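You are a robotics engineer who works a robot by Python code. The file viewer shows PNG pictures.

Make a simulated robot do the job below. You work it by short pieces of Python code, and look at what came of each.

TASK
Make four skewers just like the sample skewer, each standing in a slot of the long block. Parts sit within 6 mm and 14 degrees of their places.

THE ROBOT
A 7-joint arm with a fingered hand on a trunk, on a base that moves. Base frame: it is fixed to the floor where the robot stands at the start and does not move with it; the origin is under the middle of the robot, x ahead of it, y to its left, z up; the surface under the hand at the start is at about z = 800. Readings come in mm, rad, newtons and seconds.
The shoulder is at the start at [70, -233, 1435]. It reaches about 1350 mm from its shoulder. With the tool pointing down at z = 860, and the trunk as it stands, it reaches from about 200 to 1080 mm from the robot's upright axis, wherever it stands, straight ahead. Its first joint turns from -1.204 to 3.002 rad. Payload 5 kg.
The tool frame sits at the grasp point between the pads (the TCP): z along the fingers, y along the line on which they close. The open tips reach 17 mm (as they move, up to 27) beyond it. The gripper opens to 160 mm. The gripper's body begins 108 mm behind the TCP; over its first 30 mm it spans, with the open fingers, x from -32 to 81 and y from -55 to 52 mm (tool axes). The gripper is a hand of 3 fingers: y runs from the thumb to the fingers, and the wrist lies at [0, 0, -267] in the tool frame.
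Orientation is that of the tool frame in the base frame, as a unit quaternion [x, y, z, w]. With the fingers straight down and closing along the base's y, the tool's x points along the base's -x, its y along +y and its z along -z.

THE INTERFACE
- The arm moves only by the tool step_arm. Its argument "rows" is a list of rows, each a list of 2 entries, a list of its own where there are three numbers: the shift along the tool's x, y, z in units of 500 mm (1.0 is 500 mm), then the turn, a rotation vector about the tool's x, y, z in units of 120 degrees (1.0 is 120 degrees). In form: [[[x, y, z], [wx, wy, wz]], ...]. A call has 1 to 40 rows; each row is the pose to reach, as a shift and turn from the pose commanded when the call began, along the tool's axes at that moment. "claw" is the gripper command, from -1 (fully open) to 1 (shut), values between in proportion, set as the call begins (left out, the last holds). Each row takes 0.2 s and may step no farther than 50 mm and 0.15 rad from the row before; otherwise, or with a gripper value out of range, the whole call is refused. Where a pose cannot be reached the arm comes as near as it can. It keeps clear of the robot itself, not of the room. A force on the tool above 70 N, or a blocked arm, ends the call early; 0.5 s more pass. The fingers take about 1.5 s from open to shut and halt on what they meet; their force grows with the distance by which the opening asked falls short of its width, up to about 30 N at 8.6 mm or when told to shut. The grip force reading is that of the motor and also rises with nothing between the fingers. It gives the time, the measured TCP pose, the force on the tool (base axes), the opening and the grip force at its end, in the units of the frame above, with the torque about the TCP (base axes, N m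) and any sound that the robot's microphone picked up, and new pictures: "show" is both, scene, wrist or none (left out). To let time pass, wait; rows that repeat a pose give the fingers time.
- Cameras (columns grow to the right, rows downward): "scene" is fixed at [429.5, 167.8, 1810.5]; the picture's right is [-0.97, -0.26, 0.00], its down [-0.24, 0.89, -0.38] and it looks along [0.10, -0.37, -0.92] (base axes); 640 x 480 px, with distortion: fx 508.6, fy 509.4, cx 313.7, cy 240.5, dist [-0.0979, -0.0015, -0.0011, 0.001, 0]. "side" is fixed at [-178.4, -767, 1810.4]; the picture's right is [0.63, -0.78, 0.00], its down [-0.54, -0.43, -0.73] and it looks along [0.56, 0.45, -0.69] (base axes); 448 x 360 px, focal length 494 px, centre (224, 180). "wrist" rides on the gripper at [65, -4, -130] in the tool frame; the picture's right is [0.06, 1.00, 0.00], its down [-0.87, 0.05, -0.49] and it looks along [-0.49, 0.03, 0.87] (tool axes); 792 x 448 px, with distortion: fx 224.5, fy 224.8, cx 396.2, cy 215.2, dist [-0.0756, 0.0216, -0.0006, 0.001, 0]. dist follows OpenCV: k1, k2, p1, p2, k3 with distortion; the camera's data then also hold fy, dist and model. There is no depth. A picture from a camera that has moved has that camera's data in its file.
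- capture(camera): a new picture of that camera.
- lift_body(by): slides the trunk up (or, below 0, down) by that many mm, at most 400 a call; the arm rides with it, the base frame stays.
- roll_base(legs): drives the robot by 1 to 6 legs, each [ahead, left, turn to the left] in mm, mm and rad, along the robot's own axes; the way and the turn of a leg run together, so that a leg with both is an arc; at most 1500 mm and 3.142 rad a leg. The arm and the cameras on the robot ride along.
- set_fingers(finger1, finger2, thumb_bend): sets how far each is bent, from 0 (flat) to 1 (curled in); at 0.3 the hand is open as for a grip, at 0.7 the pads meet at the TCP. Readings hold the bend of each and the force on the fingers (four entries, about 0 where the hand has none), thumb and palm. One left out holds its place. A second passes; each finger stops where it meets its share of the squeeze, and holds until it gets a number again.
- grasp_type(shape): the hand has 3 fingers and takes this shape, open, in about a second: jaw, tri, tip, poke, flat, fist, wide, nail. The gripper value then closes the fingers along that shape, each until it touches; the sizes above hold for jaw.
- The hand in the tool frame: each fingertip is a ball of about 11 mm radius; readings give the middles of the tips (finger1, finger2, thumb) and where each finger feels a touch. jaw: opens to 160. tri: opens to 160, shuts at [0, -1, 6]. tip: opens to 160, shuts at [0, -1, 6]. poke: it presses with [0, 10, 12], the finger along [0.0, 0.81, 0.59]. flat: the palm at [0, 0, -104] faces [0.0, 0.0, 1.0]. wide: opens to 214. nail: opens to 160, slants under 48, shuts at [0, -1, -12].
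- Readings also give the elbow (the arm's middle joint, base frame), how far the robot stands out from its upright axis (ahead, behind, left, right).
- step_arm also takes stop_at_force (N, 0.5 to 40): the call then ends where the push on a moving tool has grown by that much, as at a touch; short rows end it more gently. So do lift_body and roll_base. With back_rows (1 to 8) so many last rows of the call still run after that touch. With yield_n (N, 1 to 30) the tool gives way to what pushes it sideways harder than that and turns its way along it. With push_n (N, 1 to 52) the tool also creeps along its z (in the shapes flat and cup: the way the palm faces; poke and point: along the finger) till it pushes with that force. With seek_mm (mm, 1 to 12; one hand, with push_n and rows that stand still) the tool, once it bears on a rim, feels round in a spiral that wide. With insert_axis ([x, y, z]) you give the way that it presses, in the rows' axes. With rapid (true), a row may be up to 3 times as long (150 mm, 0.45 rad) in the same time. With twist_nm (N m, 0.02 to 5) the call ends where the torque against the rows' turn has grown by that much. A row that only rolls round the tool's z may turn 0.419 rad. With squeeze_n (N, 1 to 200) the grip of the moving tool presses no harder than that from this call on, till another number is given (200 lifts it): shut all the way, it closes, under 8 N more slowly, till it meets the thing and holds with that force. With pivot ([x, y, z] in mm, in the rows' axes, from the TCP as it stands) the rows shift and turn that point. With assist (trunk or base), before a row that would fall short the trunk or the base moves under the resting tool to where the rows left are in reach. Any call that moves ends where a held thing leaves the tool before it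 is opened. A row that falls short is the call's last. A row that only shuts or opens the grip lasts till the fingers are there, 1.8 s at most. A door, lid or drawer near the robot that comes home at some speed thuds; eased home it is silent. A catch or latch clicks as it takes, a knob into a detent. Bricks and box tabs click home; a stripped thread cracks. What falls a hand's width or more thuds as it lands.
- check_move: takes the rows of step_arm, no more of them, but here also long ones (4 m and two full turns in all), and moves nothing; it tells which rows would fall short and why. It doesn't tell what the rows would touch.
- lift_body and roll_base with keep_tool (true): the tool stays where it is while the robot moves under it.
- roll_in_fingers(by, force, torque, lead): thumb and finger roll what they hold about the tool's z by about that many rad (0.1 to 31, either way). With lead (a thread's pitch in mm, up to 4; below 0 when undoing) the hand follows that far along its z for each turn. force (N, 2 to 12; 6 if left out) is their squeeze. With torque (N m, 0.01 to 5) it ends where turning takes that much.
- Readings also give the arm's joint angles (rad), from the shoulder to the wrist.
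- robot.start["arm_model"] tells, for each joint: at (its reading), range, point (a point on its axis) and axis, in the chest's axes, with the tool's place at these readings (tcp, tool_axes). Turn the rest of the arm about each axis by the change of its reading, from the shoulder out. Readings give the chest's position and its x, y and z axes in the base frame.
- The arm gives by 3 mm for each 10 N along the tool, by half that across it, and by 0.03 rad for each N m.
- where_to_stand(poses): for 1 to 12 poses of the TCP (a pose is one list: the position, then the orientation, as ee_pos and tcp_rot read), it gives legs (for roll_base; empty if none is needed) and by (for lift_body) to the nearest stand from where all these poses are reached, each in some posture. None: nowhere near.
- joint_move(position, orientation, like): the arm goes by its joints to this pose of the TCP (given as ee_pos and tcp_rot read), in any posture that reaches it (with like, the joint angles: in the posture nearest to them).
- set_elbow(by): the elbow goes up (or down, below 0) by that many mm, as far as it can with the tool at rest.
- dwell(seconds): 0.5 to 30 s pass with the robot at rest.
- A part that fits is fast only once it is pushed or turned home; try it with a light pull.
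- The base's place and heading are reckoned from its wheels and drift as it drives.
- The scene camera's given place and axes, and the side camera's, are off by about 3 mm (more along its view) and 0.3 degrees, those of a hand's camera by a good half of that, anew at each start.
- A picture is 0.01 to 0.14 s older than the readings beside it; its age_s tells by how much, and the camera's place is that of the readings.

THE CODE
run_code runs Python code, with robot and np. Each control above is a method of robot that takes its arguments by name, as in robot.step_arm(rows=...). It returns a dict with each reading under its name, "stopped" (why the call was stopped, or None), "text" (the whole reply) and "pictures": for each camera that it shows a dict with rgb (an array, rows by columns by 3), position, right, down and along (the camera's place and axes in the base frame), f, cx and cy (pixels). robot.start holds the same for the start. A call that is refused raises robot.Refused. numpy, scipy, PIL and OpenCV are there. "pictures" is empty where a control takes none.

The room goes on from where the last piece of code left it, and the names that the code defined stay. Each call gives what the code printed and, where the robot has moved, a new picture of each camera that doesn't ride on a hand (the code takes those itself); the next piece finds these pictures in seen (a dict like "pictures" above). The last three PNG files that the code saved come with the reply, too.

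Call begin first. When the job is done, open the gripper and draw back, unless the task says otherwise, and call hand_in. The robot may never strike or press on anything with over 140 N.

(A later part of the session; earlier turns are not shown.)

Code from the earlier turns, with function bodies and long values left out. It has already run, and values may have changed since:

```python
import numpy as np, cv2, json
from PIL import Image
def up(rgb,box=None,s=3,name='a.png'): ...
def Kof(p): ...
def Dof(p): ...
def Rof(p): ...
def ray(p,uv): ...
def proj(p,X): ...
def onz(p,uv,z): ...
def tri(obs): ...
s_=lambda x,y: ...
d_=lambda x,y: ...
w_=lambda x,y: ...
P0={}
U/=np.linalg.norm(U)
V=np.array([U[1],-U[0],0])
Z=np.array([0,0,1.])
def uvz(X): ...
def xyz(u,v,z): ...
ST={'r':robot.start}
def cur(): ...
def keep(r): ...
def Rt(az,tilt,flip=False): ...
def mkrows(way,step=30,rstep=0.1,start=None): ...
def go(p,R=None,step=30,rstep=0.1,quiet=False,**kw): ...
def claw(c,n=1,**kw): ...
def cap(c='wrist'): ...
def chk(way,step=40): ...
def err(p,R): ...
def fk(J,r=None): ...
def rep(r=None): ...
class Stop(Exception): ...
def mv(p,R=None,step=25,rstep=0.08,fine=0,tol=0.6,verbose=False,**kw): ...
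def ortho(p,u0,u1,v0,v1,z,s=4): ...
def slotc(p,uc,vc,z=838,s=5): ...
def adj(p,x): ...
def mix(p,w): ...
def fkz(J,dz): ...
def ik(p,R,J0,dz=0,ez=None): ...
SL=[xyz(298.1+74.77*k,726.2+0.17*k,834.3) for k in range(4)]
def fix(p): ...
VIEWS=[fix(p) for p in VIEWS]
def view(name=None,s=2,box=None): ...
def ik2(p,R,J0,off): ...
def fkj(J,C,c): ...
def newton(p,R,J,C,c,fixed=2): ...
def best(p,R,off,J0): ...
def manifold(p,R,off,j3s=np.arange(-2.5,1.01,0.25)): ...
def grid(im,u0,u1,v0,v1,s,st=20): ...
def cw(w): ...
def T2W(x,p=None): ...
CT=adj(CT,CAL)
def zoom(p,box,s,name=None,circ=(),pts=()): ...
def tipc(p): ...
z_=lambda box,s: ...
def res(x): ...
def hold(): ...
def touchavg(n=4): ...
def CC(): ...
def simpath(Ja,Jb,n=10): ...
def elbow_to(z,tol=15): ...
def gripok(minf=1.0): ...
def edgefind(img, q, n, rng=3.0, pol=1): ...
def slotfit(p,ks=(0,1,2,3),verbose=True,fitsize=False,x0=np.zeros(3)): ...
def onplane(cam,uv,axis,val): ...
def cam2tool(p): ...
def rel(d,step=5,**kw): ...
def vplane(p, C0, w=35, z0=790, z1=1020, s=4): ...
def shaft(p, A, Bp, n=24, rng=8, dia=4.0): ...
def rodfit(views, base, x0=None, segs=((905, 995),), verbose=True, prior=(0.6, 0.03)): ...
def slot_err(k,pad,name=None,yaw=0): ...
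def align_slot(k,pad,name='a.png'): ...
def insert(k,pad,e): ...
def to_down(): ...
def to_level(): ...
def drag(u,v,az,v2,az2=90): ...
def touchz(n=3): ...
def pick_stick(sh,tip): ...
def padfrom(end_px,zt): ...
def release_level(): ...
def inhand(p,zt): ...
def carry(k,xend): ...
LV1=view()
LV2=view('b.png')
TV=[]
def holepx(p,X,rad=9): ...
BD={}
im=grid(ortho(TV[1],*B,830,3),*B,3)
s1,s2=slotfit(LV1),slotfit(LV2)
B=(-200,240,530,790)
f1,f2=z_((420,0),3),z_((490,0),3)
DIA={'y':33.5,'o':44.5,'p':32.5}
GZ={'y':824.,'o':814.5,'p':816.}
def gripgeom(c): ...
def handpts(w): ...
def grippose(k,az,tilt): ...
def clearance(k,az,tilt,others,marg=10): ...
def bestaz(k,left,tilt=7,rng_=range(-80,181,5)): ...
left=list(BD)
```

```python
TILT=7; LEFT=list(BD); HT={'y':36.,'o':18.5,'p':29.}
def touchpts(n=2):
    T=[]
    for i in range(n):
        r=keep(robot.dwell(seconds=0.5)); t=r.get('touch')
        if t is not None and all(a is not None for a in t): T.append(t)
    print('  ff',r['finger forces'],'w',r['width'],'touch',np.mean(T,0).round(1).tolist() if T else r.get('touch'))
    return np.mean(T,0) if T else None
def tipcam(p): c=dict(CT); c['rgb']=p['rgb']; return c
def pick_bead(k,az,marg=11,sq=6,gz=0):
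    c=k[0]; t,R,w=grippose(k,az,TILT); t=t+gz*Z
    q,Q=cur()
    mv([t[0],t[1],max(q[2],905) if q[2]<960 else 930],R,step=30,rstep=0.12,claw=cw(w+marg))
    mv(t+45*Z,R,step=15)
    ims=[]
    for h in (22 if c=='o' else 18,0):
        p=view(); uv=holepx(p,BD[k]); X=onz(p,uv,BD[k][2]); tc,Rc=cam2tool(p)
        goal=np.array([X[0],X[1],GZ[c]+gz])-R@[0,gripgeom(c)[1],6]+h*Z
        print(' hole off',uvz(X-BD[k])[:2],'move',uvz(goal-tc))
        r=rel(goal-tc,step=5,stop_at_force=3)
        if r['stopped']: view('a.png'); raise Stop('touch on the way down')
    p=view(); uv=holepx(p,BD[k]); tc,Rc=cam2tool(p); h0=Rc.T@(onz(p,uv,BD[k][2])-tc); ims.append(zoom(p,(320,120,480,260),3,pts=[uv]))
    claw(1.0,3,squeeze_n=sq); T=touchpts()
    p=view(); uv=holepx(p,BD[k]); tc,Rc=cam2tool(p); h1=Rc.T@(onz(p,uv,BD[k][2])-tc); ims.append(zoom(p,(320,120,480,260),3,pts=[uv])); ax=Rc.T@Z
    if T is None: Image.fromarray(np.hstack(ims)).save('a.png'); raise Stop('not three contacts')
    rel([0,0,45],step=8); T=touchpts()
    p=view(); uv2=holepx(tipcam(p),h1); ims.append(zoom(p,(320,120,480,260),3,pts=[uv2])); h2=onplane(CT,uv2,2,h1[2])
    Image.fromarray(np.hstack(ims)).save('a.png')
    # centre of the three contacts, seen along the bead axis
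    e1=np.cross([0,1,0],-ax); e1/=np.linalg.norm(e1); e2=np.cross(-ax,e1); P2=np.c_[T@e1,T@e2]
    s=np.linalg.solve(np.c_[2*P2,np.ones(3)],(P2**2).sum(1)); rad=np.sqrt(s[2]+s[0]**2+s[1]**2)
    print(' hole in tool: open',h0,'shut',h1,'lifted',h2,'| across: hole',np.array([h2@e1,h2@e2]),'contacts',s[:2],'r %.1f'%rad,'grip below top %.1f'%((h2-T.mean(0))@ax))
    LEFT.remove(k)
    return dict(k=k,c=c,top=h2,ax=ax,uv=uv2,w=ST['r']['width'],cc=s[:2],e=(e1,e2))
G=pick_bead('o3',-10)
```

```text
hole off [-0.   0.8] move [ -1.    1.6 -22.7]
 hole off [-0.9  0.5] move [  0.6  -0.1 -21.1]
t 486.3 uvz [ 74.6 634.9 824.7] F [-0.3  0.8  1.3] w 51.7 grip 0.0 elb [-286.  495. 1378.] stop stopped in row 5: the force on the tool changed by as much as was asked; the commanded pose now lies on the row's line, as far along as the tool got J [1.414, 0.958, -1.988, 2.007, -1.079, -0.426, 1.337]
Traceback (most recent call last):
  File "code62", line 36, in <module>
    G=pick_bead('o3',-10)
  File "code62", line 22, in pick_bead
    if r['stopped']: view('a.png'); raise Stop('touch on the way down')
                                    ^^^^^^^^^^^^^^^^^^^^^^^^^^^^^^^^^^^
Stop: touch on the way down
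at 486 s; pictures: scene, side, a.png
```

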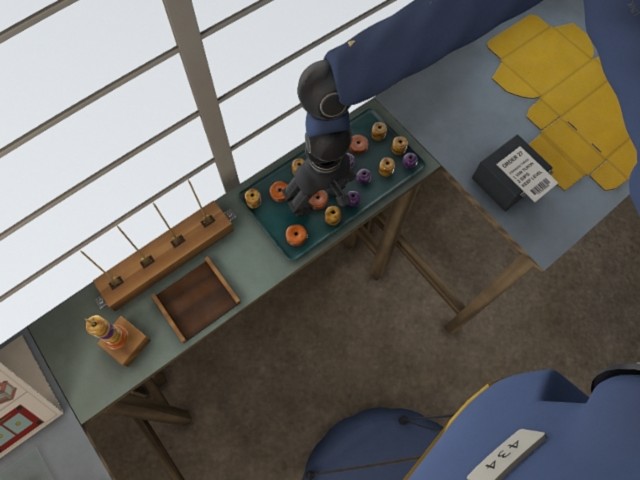

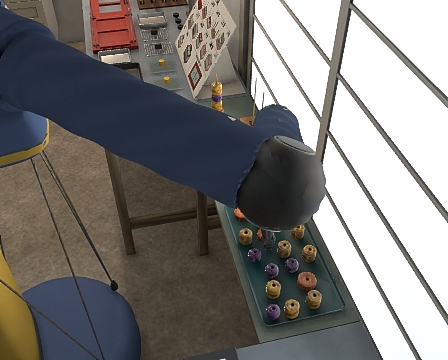

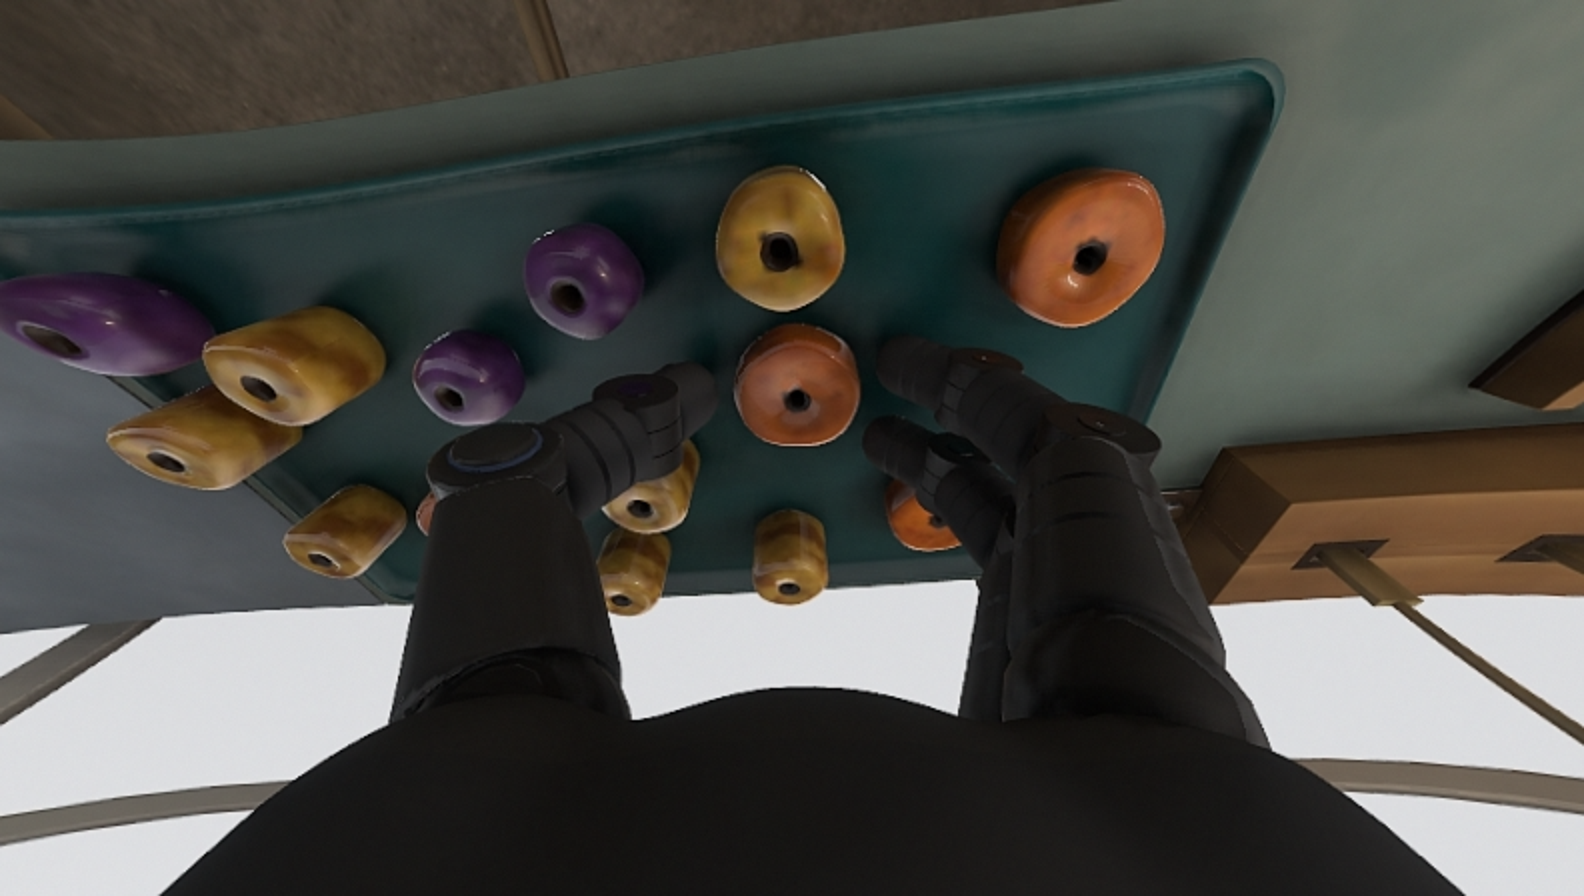

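```python
hold(); r=keep(robot.dwell(seconds=1)); print(r['text'])
p=view(); tc,Rc=cam2tool(p); print(uvz(tc)); print([uvz(tc+Rc@t) for t in np.array(r['fingertips'])])
for k in ('y4','y5','o1'): print(k,Rc.T@(BD[k]-tc), uvz(onz(p,holepx(p,BD[k]),BD[k][2])-BD[k]) if holepx(p,BD[k]) is not None else None)
r=rel([0,0,-3.5],step=0.7,stop_at_force=2.5); rep(); hold(); print(r['text'][:200])
```

```text
t 486.3 ff [1.1, 0.0, 0.0, 0.1, 0.1, 0.0] tips [[14.7, 37.2, 6.8], [-15.3, 36.1, 6.1], [0.2, -38.1, 4.5]] touch [[20.2, 35.9, 18.5], None, None]
time_s: 487.3
ee_pos: [549.7, -325.5, 824.9]
tcp_rot: [0.399, 0.915, -0.026, 0.054]
ft_force: [1.0, 0.9, 1.7]
mean force: [0.53, -0.03, 1.39]
wrist_torque: [0.08, -0.06, -0.01]
width: 52.1
finger_force: 0.0
shape: jaw
bend: [0.57, 0.57, 0.57]
finger forces: [1.8, 0.0, 0.1, 0.0, 0.0, 0.1]
fingertips: [[14.8, 36.1, 7.2], [-15.3, 36.1, 6.1], [0.2, -38.1, 4.5]]
touch: [[19.9, 36.0, 19.7], -, -]
joint angles: [1.414, 0.96, -1.988, 2.007, -1.079, -0.426, 1.337]
elbow: [222.8, -530.3, 1377.2]
trunk travel left (down, up): [-838.0, 102.0]
robot x, y, heading: [156.6, 259.1, -0.474]
stands out: [683.0, 280.0, 280.0, 774.0]
chest position: [160.4, 252.1, 1447.0]
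chest axes: [[0.8912, -0.4535, -0.0038], [0.4536, 0.8912, 0.0048], [0.0012, -0.006, 1.0]]
stops so far: 4
[ 73.  634.4 824.7]
[array([110.9, 627. , 815.6]), array([105.8, 656.3, 820.3]), array([ 35.4, 628.1, 820.4])]
y4 [-40.5 -53.   -7.1] [0.2 0.5 0. ]
y5 [ 51.6  -6.2 -18.2] [0.1 1.  0. ]
o1 [-54.2  67.2  11.9] None
t 488.8 uvz [ 72.5 635.2 825.1] F [-0.2  0.3  0. ] w 52.1 grip 0.1 elb [-287.  497. 1377.] stop stopped in row 5: the force on the tool changed by as much as was asked; the commanded pose now lies on the row's line, as far along as the tool got J [1.414, 0.958, -1.988, 2.007, -1.08, -0.428, 1.337]
t 488.8 uvz [ 72.5 635.2 825.1] F [-0.2  0.3  0. ] w 52.1 grip 0.1 elb [-287.  497. 1377.] stop stopped in row 5: the force on the tool changed by as much as was asked; the commanded pose now lies on the row's line, as far along as the tool got J [1.414, 0.958, -1.988, 2.007, -1.08, -0.428, 1.337]
  t 488.8 ff [0.2, 0.0, 0.1, 0.0, 0.0, 0.1] tips [[14.8, 36.4, 5.4], [-15.3, 36.1, 6.1], [0.2, -38.1, 4.5]] touch None
time_s: 488.8
ee_pos: [550.0, -325.9, 825.1]
tcp_rot: [0.399, 0.915, -0.026, 0.055]
ft_force: [0.1, -0.3, 0.0]
wrist_torque: [0.04, 0.01, -0.01]
width: 52.1
finger_force: 0.1
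shape: jaw
bend: [0.57, 0
at 489 s; pictures: scene, side
```

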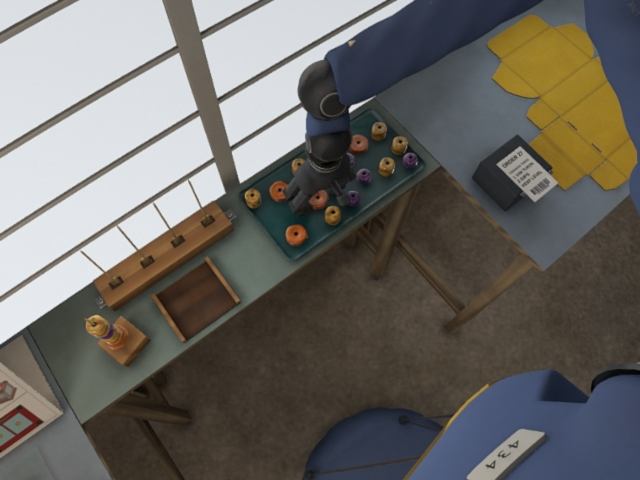

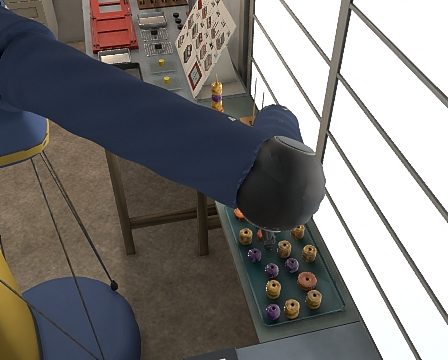

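```python
lv=[pp for pp in VIEWS if abs(pp['tR'][2,0]-1)<0.01 and pp['tp'][2]<900]
print([(uvz(pp['tp']).round(0)) for pp in lv])
ims=[vplane(lv[-1],BD['o1'],35,790,850,6),vplane(LV1,BD['o1'],35,790,850,6),vplane(lv[-1],BD['y1'],35,790,850,6)]
sv=[pp for pp in lv if abs(uvz(pp['tp'])[1]-677)<12]
ims2=[vplane(pp,xyz(573,619.5,0),35,825,885,6) for pp in sv[:3]]
Image.fromarray(np.vstack([np.hstack(ims),np.hstack(ims2)])).save('a.png')
print(uvz(lv[-1]['position']),[uvz(pp['position']) for pp in sv])
```

```text
[array([374., 721., 897.]), array([373., 721., 893.]), array([373., 721., 891.]), array([369., 722., 890.]), array([370., 725., 894.]), array([370., 724., 895.]), array([368., 722., 894.]), array([369., 724., 892.]), array([520., 721., 895.]), array([520., 722., 892.]), array([500., 687., 896.]), array([449., 721., 894.]), array([448., 721., 890.]), array([449., 676., 894.]), array([373., 722., 894.]), array([371., 722., 891.]), array([371., 677., 890.]), array([297., 722., 896.]), array([297., 722., 893.])]
[301.8 589.2 960.4] [array([437.2, 569.3, 962.2]), array([453. , 542.8, 961.6]), array([373.7, 544.2, 957.1])]
at 489 s; pictures: a.png
```

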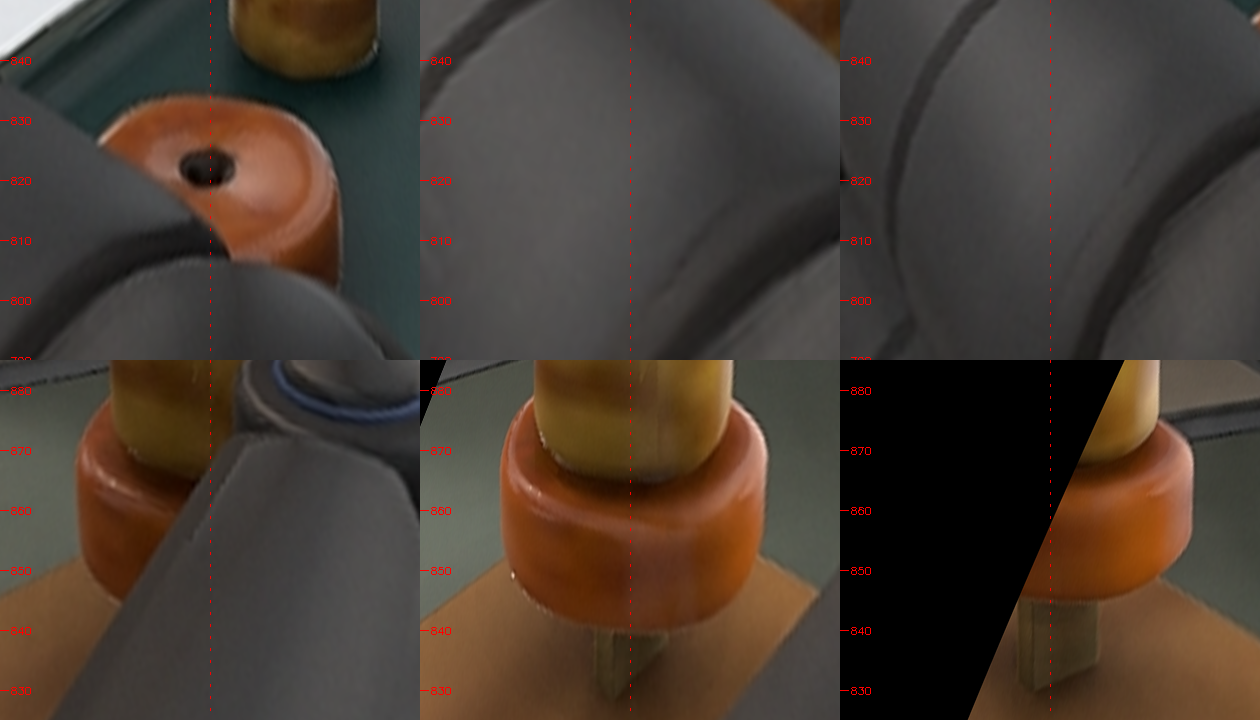

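```python
GZ={'y':825.,'o':819.6,'p':820.}; HT={'y':34.,'o':14.,'p':27.}   # HT: top hole to bottom hole
def close_bead(k,sq=6):
    c=k[0]; ims=[]
    p=view(); uv=holepx(p,BD[k]); tc,Rc=cam2tool(p); h0=Rc.T@(onz(p,uv,BD[k][2])-tc); ims.append(zoom(p,(320,120,480,260),3,pts=[uv]))
    claw(1.0,3,squeeze_n=sq); T=touchpts()
    p=view(); uv=holepx(p,BD[k]); tc,Rc=cam2tool(p); h1=Rc.T@(onz(p,uv,BD[k][2])-tc); ims.append(zoom(p,(320,120,480,260),3,pts=[uv])); ax=Rc.T@Z
    if T is None: Image.fromarray(np.hstack(ims)).save('a.png'); raise Stop('not three contacts')
    rel([0,0,6],step=3); T=touchpts()
    if T is None: view('a.png'); raise Stop('not three contacts after lift')
    rel([0,0,40],step=8); T=touchpts()
    p=view(); uv2=holepx(tipcam(p),h1); ims.append(zoom(p,(320,120,480,260),3,pts=[uv2])); h2=onplane(CT,uv2,2,h1[2])
    Image.fromarray(np.hstack(ims)).save('a.png')
    e1=np.cross([0,1,0],-ax); e1/=np.linalg.norm(e1); e2=np.cross(-ax,e1); P2=np.c_[T@e1,T@e2]
    s=np.linalg.solve(np.c_[2*P2,np.ones(3)],(P2**2).sum(1)); rad=np.sqrt(s[2]+s[0]**2+s[1]**2)
    print(' hole in tool: open',h0,'shut',h1,'lifted',h2,'| across: hole',np.array([h2@e1,h2@e2]),'contacts',s[:2],'r %.1f'%rad,'grip below top %.1f'%((h2-T.mean(0))@ax))
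    LEFT.remove(k)
    return dict(k=k,c=c,top=h2,ax=ax,uv=uv2,w=ST['r']['width'],cc=s[:2],e=(e1,e2))
def pick_bead(k,az,marg=11,sq=6,gz=0):
    c=k[0]; t,R,w=grippose(k,az,TILT); t=t+gz*Z
    q,Q=cur()
    mv([t[0],t[1],max(q[2],905) if q[2]<960 else 930],R,step=30,rstep=0.12,claw=cw(w+marg))
    mv(t+45*Z,R,step=15)
    for h in (18,0):
        p=view(); uv=holepx(p,BD[k]); X=onz(p,uv,BD[k][2]); tc,Rc=cam2tool(p)
        goal=np.array([X[0],X[1],GZ[c]+gz])-R@[0,gripgeom(c)[1],6]+h*Z
        print(' hole off',uvz(X-BD[k])[:2],'move',uvz(goal-tc))
        r=rel(goal-tc,step=5 if h else 3,stop_at_force=2.5)
        if r['stopped']:
            hold()
            if h or cur()[0][2]-goal[2]>2.5: view('a.png'); raise Stop('touch on the way down')
    return close_bead(k,sq)
G=close_bead('o3')
```

```text
ff [3.3, 1.9, 0.0, 0.0, 4.9, 0.0] w 34.7 touch [[13.4, 20.9, 6.6], [-12.4, 19.1, 9.2], [2.2, -20.0, 7.2]]
  ff [3.2, 1.9, 0.0, 0.0, 4.9, 0.0] w 34.4 touch [[12.8, 21.4, 7.0], [-12.0, 19.0, 8.8], [2.0, -20.2, 6.8]]
  ff [3.3, 1.8, 0.1, 0.1, 4.9, 0.0] w 34.4 touch [[12.8, 21.3, 7.0], [-12.2, 19.1, 9.2], [2.6, -19.8, 7.3]]
 hole in tool: open [0.3 2.2 5.4] shut [0.2 2.3 5.4] lifted [0.2 2.3 5.4] | across: hole [-0.4  2.3] contacts [0.9 2.1] r 22.0 grip below top 2.5
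at 496 s; pictures: scene, side, a.png
```

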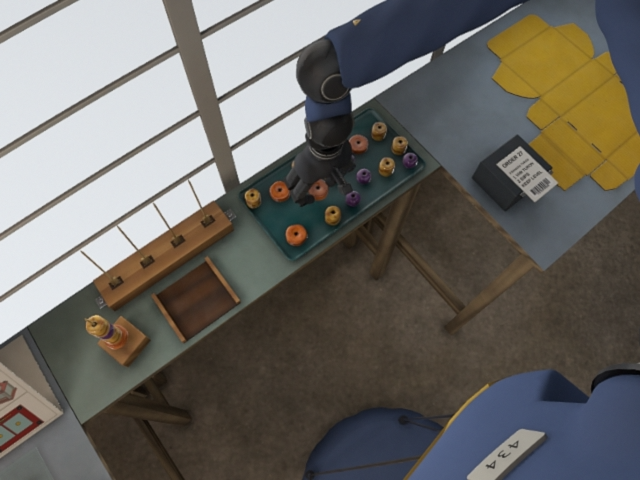

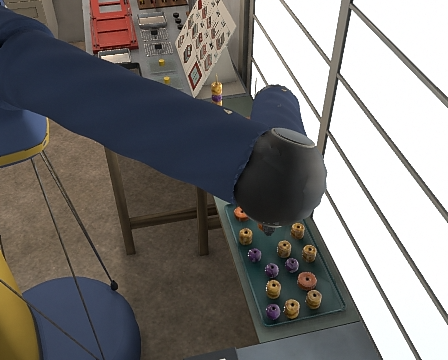

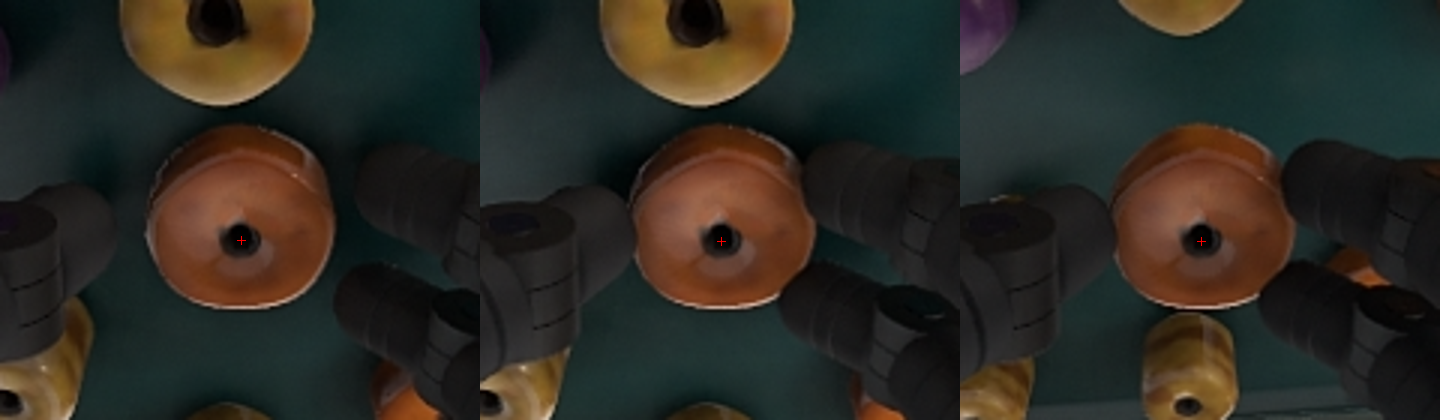

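```python
RT=Rt(38,TILT); ZT=1008.0
TIPS={0:xyz(298.6,731,ZT),1:xyz(373,731.5,ZT),2:xyz(447.2,732.3,ZT),3:xyz(521.4,730.6,ZT)}
LEAN={k:np.array([0,0,0,0.026]) for k in range(4)}
def bottom(G):
    e1,e2=G['e']; top=G['top']+e1*0.5*(G['cc'][0]-G['top']@e1)
    return top-G['ax']*HT[G['c']]
def above(G,k):
    b=bottom(G); q,Q=cur(); t=TIPS[k]+70*Z-RT@b; uq=uvz(q)
    mv(xyz(min(uq[0],160),min(uq[1],660),1000),None,step=25)
    mv(xyz(200,680,t[2]),RT,step=25,rstep=0.1); gripok()
    vs=[]
    for off in (-60*U,55*U,0*U):
        mv(t+off,RT,step=25); p=view(); vs.append((p,slotfit(p,verbose=False)))
    rep(); gripok()
    return vs
def rodview(vs,k,zlo=880):
    x,Lf=rodfit(vs,SL[k]-10*Z,x0=LEAN[k]*[0,0,1,0.5],segs=((zlo,995),))
    ims=[]
    for p,sh in vs:
        c=proj(p,Lf(960)+sh).astype(int); ims.append(zoom(p,(c[0]-60,max(0,c[1]-80),c[0]+60,max(0,c[1]-80)+180),4,pts=[proj(p,Lf(z)+sh) for z in (834,900,ZT)]))
    Image.fromarray(np.hstack(ims)).save('a.png'); print('tip',uvz(Lf(ZT)),'shifts',[uvz(s) for p,s in vs])
    LEAN[k]=x; TIPS[k]=Lf(ZT); return Lf
vs=above(G,0); Lf=rodview(vs,0); up(vs[-1][0]['rgb'],None,2,'b.png')
```

```text
t 504.3 uvz [ 296.1  732.6 1097.6] F [-0.1  0.2 -0.6] w 34.2 grip 6.4 elb [-129.  589. 1558.] stop None J [1.815, 0.63, -1.902, 1.922, -1.244, 0.031, 0.794]
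rod [0.75, 0.66] lean deg [-0.02, 1.55] n 55 med 0.18
tip [ 298.8  731.8 1008. ] shifts [array([-1.2,  0.9, -0.2]), array([-1.1,  0.9,  0.9]), array([-1.2,  0.8, -0.7])]
at 504 s; pictures: scene, side, a.png, b.png
```

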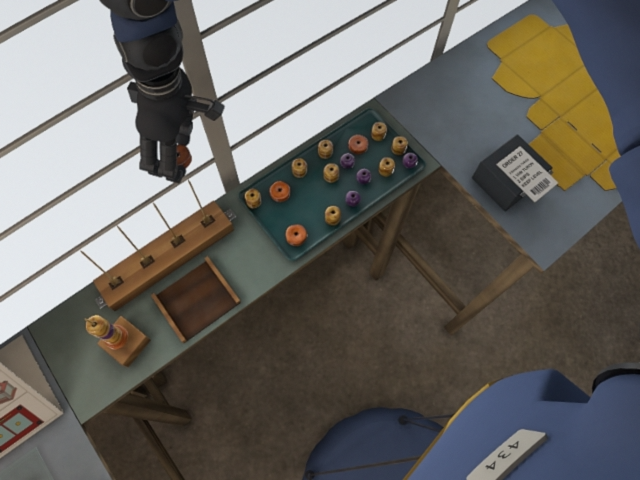

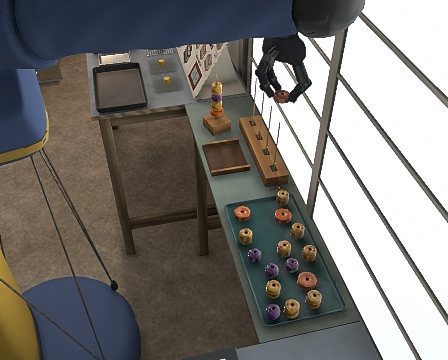

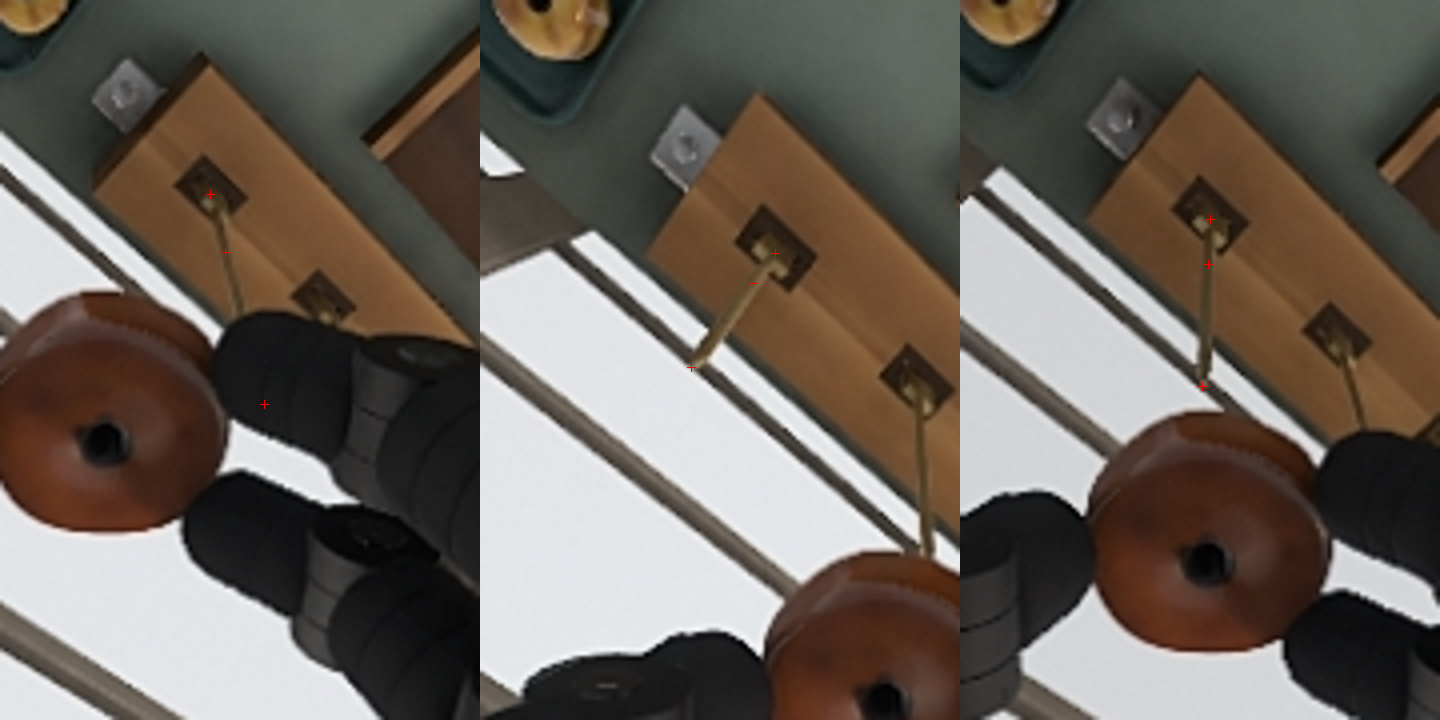

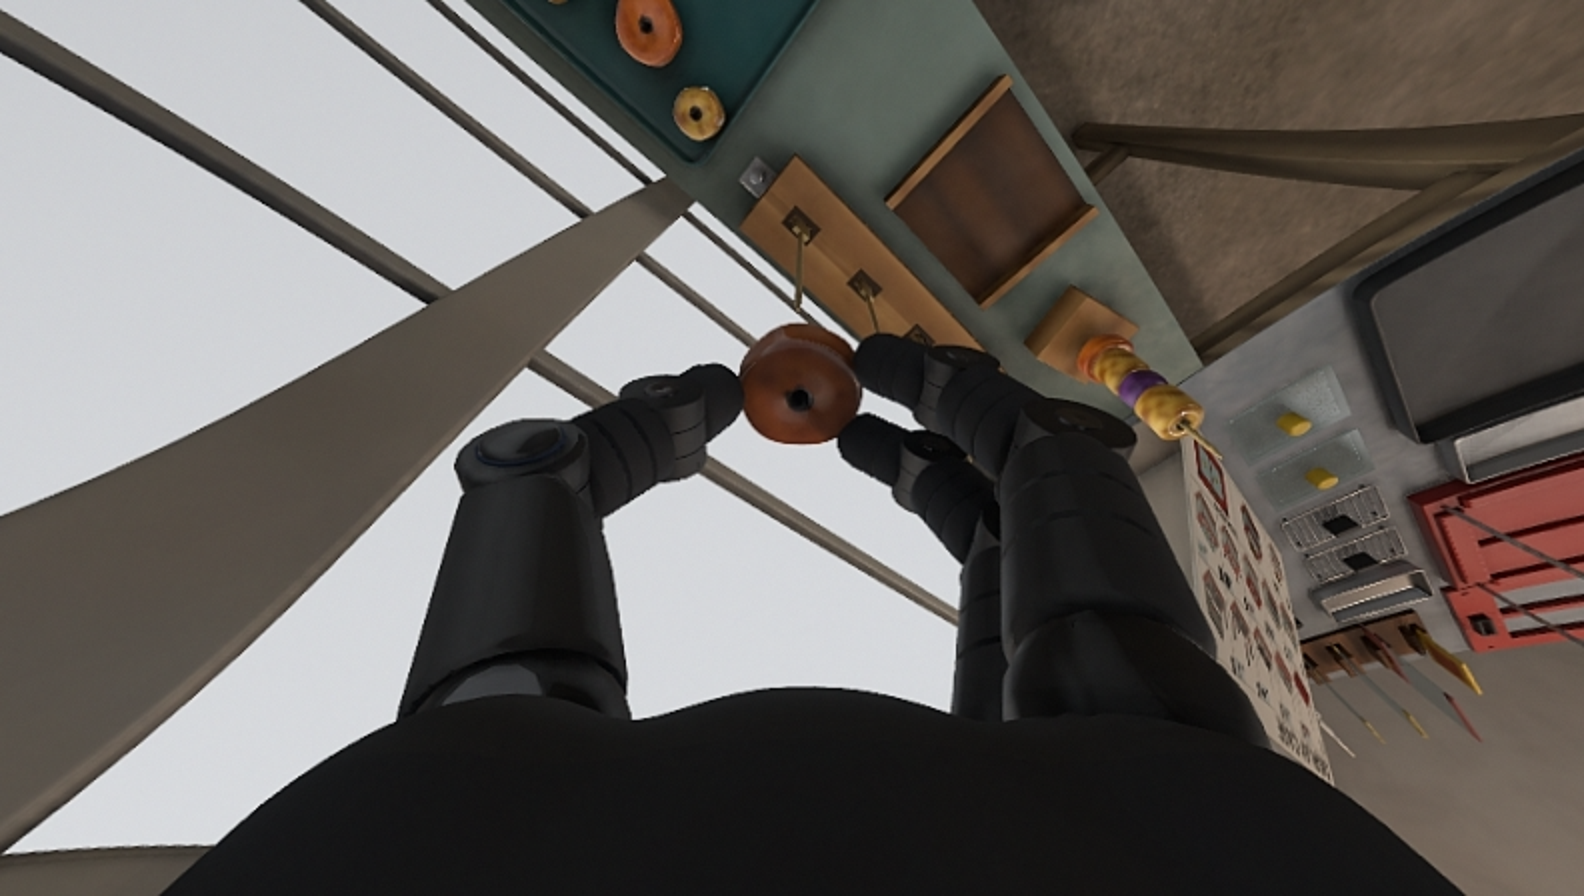

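```python
def bead_err(G,Lf,zb):
    p=view(); sh=slotfit(p,verbose=False); t,R=cam2tool(p); b=t+R@bottom(G)-sh
    e=Lf(min(zb,ZT))-b; e[2]=zb-b[2]
    print('  hole bottom z %.1f'%b[2],'to go',uvz(e),'shift',uvz(sh)); return e
def enter(G,Lf):
    e=bead_err(G,Lf,ZT+16); rel(e,step=12)
    for i in range(3):
        e=bead_err(G,Lf,ZT+6)
        if i and np.linalg.norm(e[:2])<0.9: break
        rel(e,step=4,stop_at_force=2)
    e=bead_err(G,Lf,ZT-HT[G['c']]-14); ims=[zoom(VIEWS[-1],(330,100,470,260),4)]
    e[:2]*=0.5
    r=rel(e,step=2,stop_at_force=2); hold()
    bead_err(G,Lf,ZT-HT[G['c']]-14); ims.append(zoom(VIEWS[-1],(330,100,470,260),4))
    Image.fromarray(np.hstack(ims)).save('a.png'); rep()
    return r
r=enter(G,Lf)
```

```text
hole bottom z 1078.7 to go [  0.    2.  -54.7] shift [-1.2  0.8 -0.8]
  hole bottom z 1022.2 to go [ 0.4  0.9 -8.2] shift [-0.1  1.  -0.8]
  hole bottom z 1014.6 to go [-1.4 -0.7 -0.6] shift [-1.4  0.8  0.2]
  hole bottom z 1013.2 to go [0.2 0.1 0.8] shift [-0.5  0.8  0.9]
  hole bottom z 1013.2 to go [  0.2  -0.6 -33.2] shift [-0.5  0.8  0.9]
  t 511.8 ff [3.1, 2.3, 0.1, 0.0, 5.2, 0.1] tips [[15.7, 28.3, 6.2], [-15.0, 27.1, 5.6], [0.0, -29.5, 5.0]] touch [[12.4, 19.9, 7.2], [-12.6, 19.6, 9.2], [3.0, -19.9, 7.7]]
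  hole bottom z 980.5 to go [-0.5  0.6 -0.5] shift [-0.8  0.9  0.1]
t 511.8 uvz [ 296.5  733.3 1000.3] F [-0.4 -0.1 -1.1] w 34.2 grip 6.0 elb [-117.  601. 1502.] stop None J [1.688, 0.613, -1.955, 1.871, -1.154, -0.087, 0.752]
at 512 s; pictures: scene, side, a.png
```

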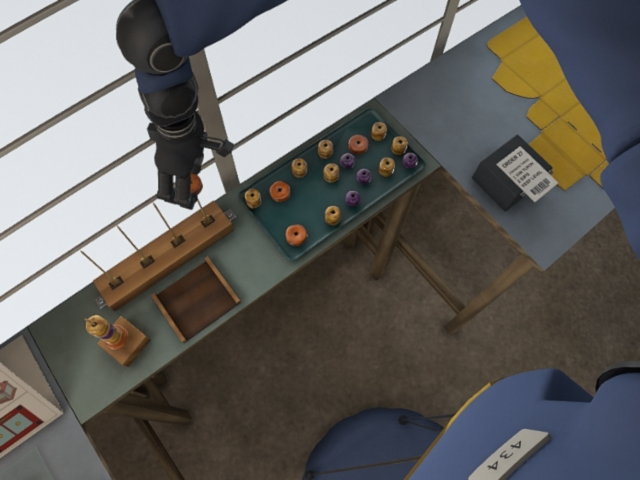

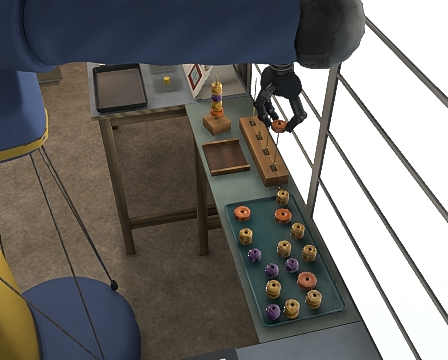

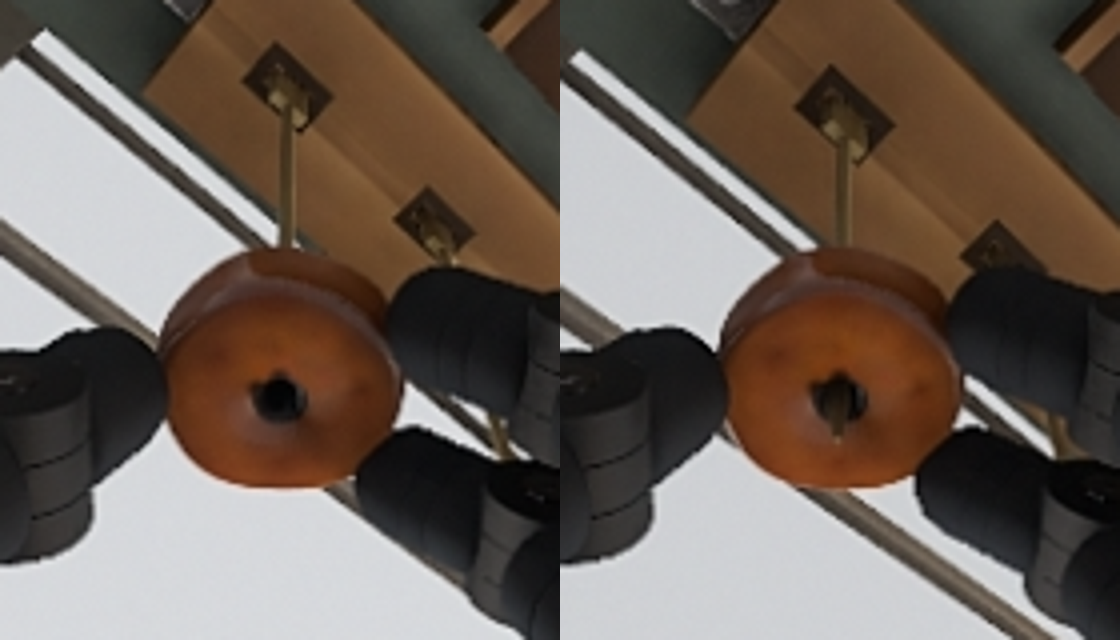

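```python
def lower(G,Lf,k,zrest):
    # zrest: height of the bead's lower hole when it rests
    p=view(); sh=slotfit(p,verbose=False); t,R=cam2tool(p); b=t+R@bottom(G)-sh
    zmin=b[2]-((t-sh)[2]-(ZT-95)); zb=max(zrest+1.0,zmin)
    mid=(b[2]+zb)/2
    for z in (mid,zb):
        e=bead_err(G,Lf,z); r=rel(e,step=4,stop_at_force=2.5)
        if r['stopped']: break
    hold(); e=bead_err(G,Lf,zb); a=zoom(VIEWS[-1],(280,90,520,380),3)
    return r,a,zb-e[2]
def letgo(G,a):
    claw(cw(gripgeom(G['c'])[0]+8),4); rep()
    p=view(); b=zoom(p,(280,90,520,380),3)
    q,Q=cur(); r=rel([0,0,1045-q[2]],step=5,stop_at_force=2.5)
    if r['stopped']: view('a.png'); raise Stop('touch on the way up')
    rel([0,0,25],step=13)
    p=view(); Image.fromarray(np.hstack([a,b,zoom(p,(320,60,480,350),3)])).save('a.png')
r,a,zb=lower(G,Lf,0,858); rep(); Image.fromarray(a).save('a.png')
```

```text
hole bottom z 980.5 to go [ -0.5  -0.6 -43.6] shift [-0.7  0.9  0.2]
  hole bottom z 935.5 to go [  0.7  -2.4 -41.9] shift [-0.9 -0.   0.9]
  t 517.0 ff [3.1, 2.3, 0.0, 0.0, 5.1, 0.0] tips [[15.7, 28.3, 6.2], [-15.0, 27.1, 5.6], [0.0, -29.5, 5.0]] touch [[14.3, 20.1, 7.5], [-11.5, 19.7, 8.5], [3.4, -20.3, 7.5]]
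  hole bottom z 894.5 to go [ 0.9  1.  -0.9] shift [-0.4 -0.2  0.8]
t 517.0 uvz [296.  729.3 914.8] F [ 0.7  0.2 -0.4] w 34.1 grip 6.2 elb [-111.  608. 1450.] stop None J [1.567, 0.593, -1.986, 1.805, -1.072, -0.178, 0.695]
at 517 s; pictures: scene, side, a.png
```

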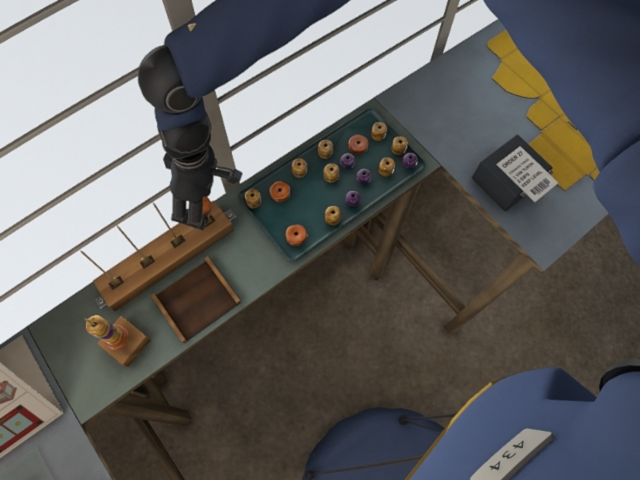

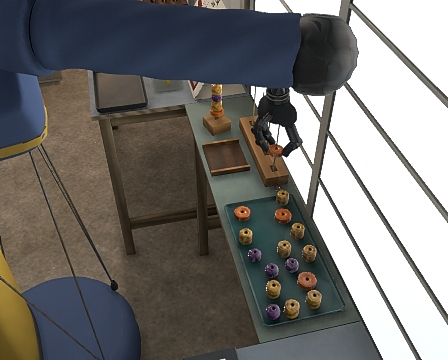

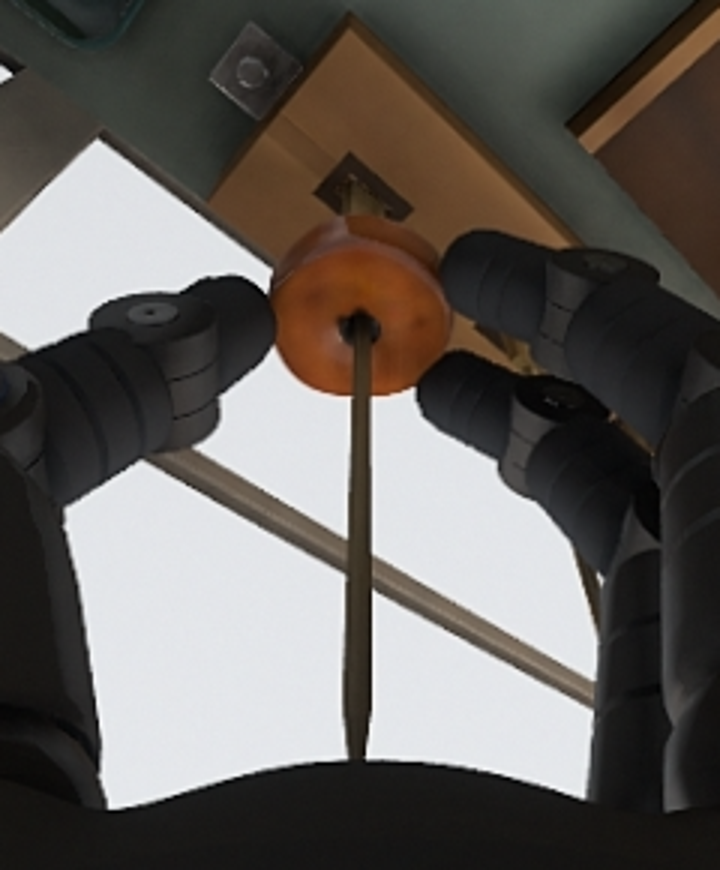

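```python
letgo(G,a); print([l for l in ST['r']['text'].split('\n') if 'sound' in l or 'stops' in l])
```

```text
t 518.8 uvz [296.2 729.4 915.2] F [-0.1  0.2 -0.2] w 48.1 grip 0.0 elb [-111.  608. 1450.] stop None J [1.567, 0.593, -1.986, 1.805, -1.072, -0.178, 0.695]
['stops so far: 4']
at 525 s; pictures: scene, side, a.png
```

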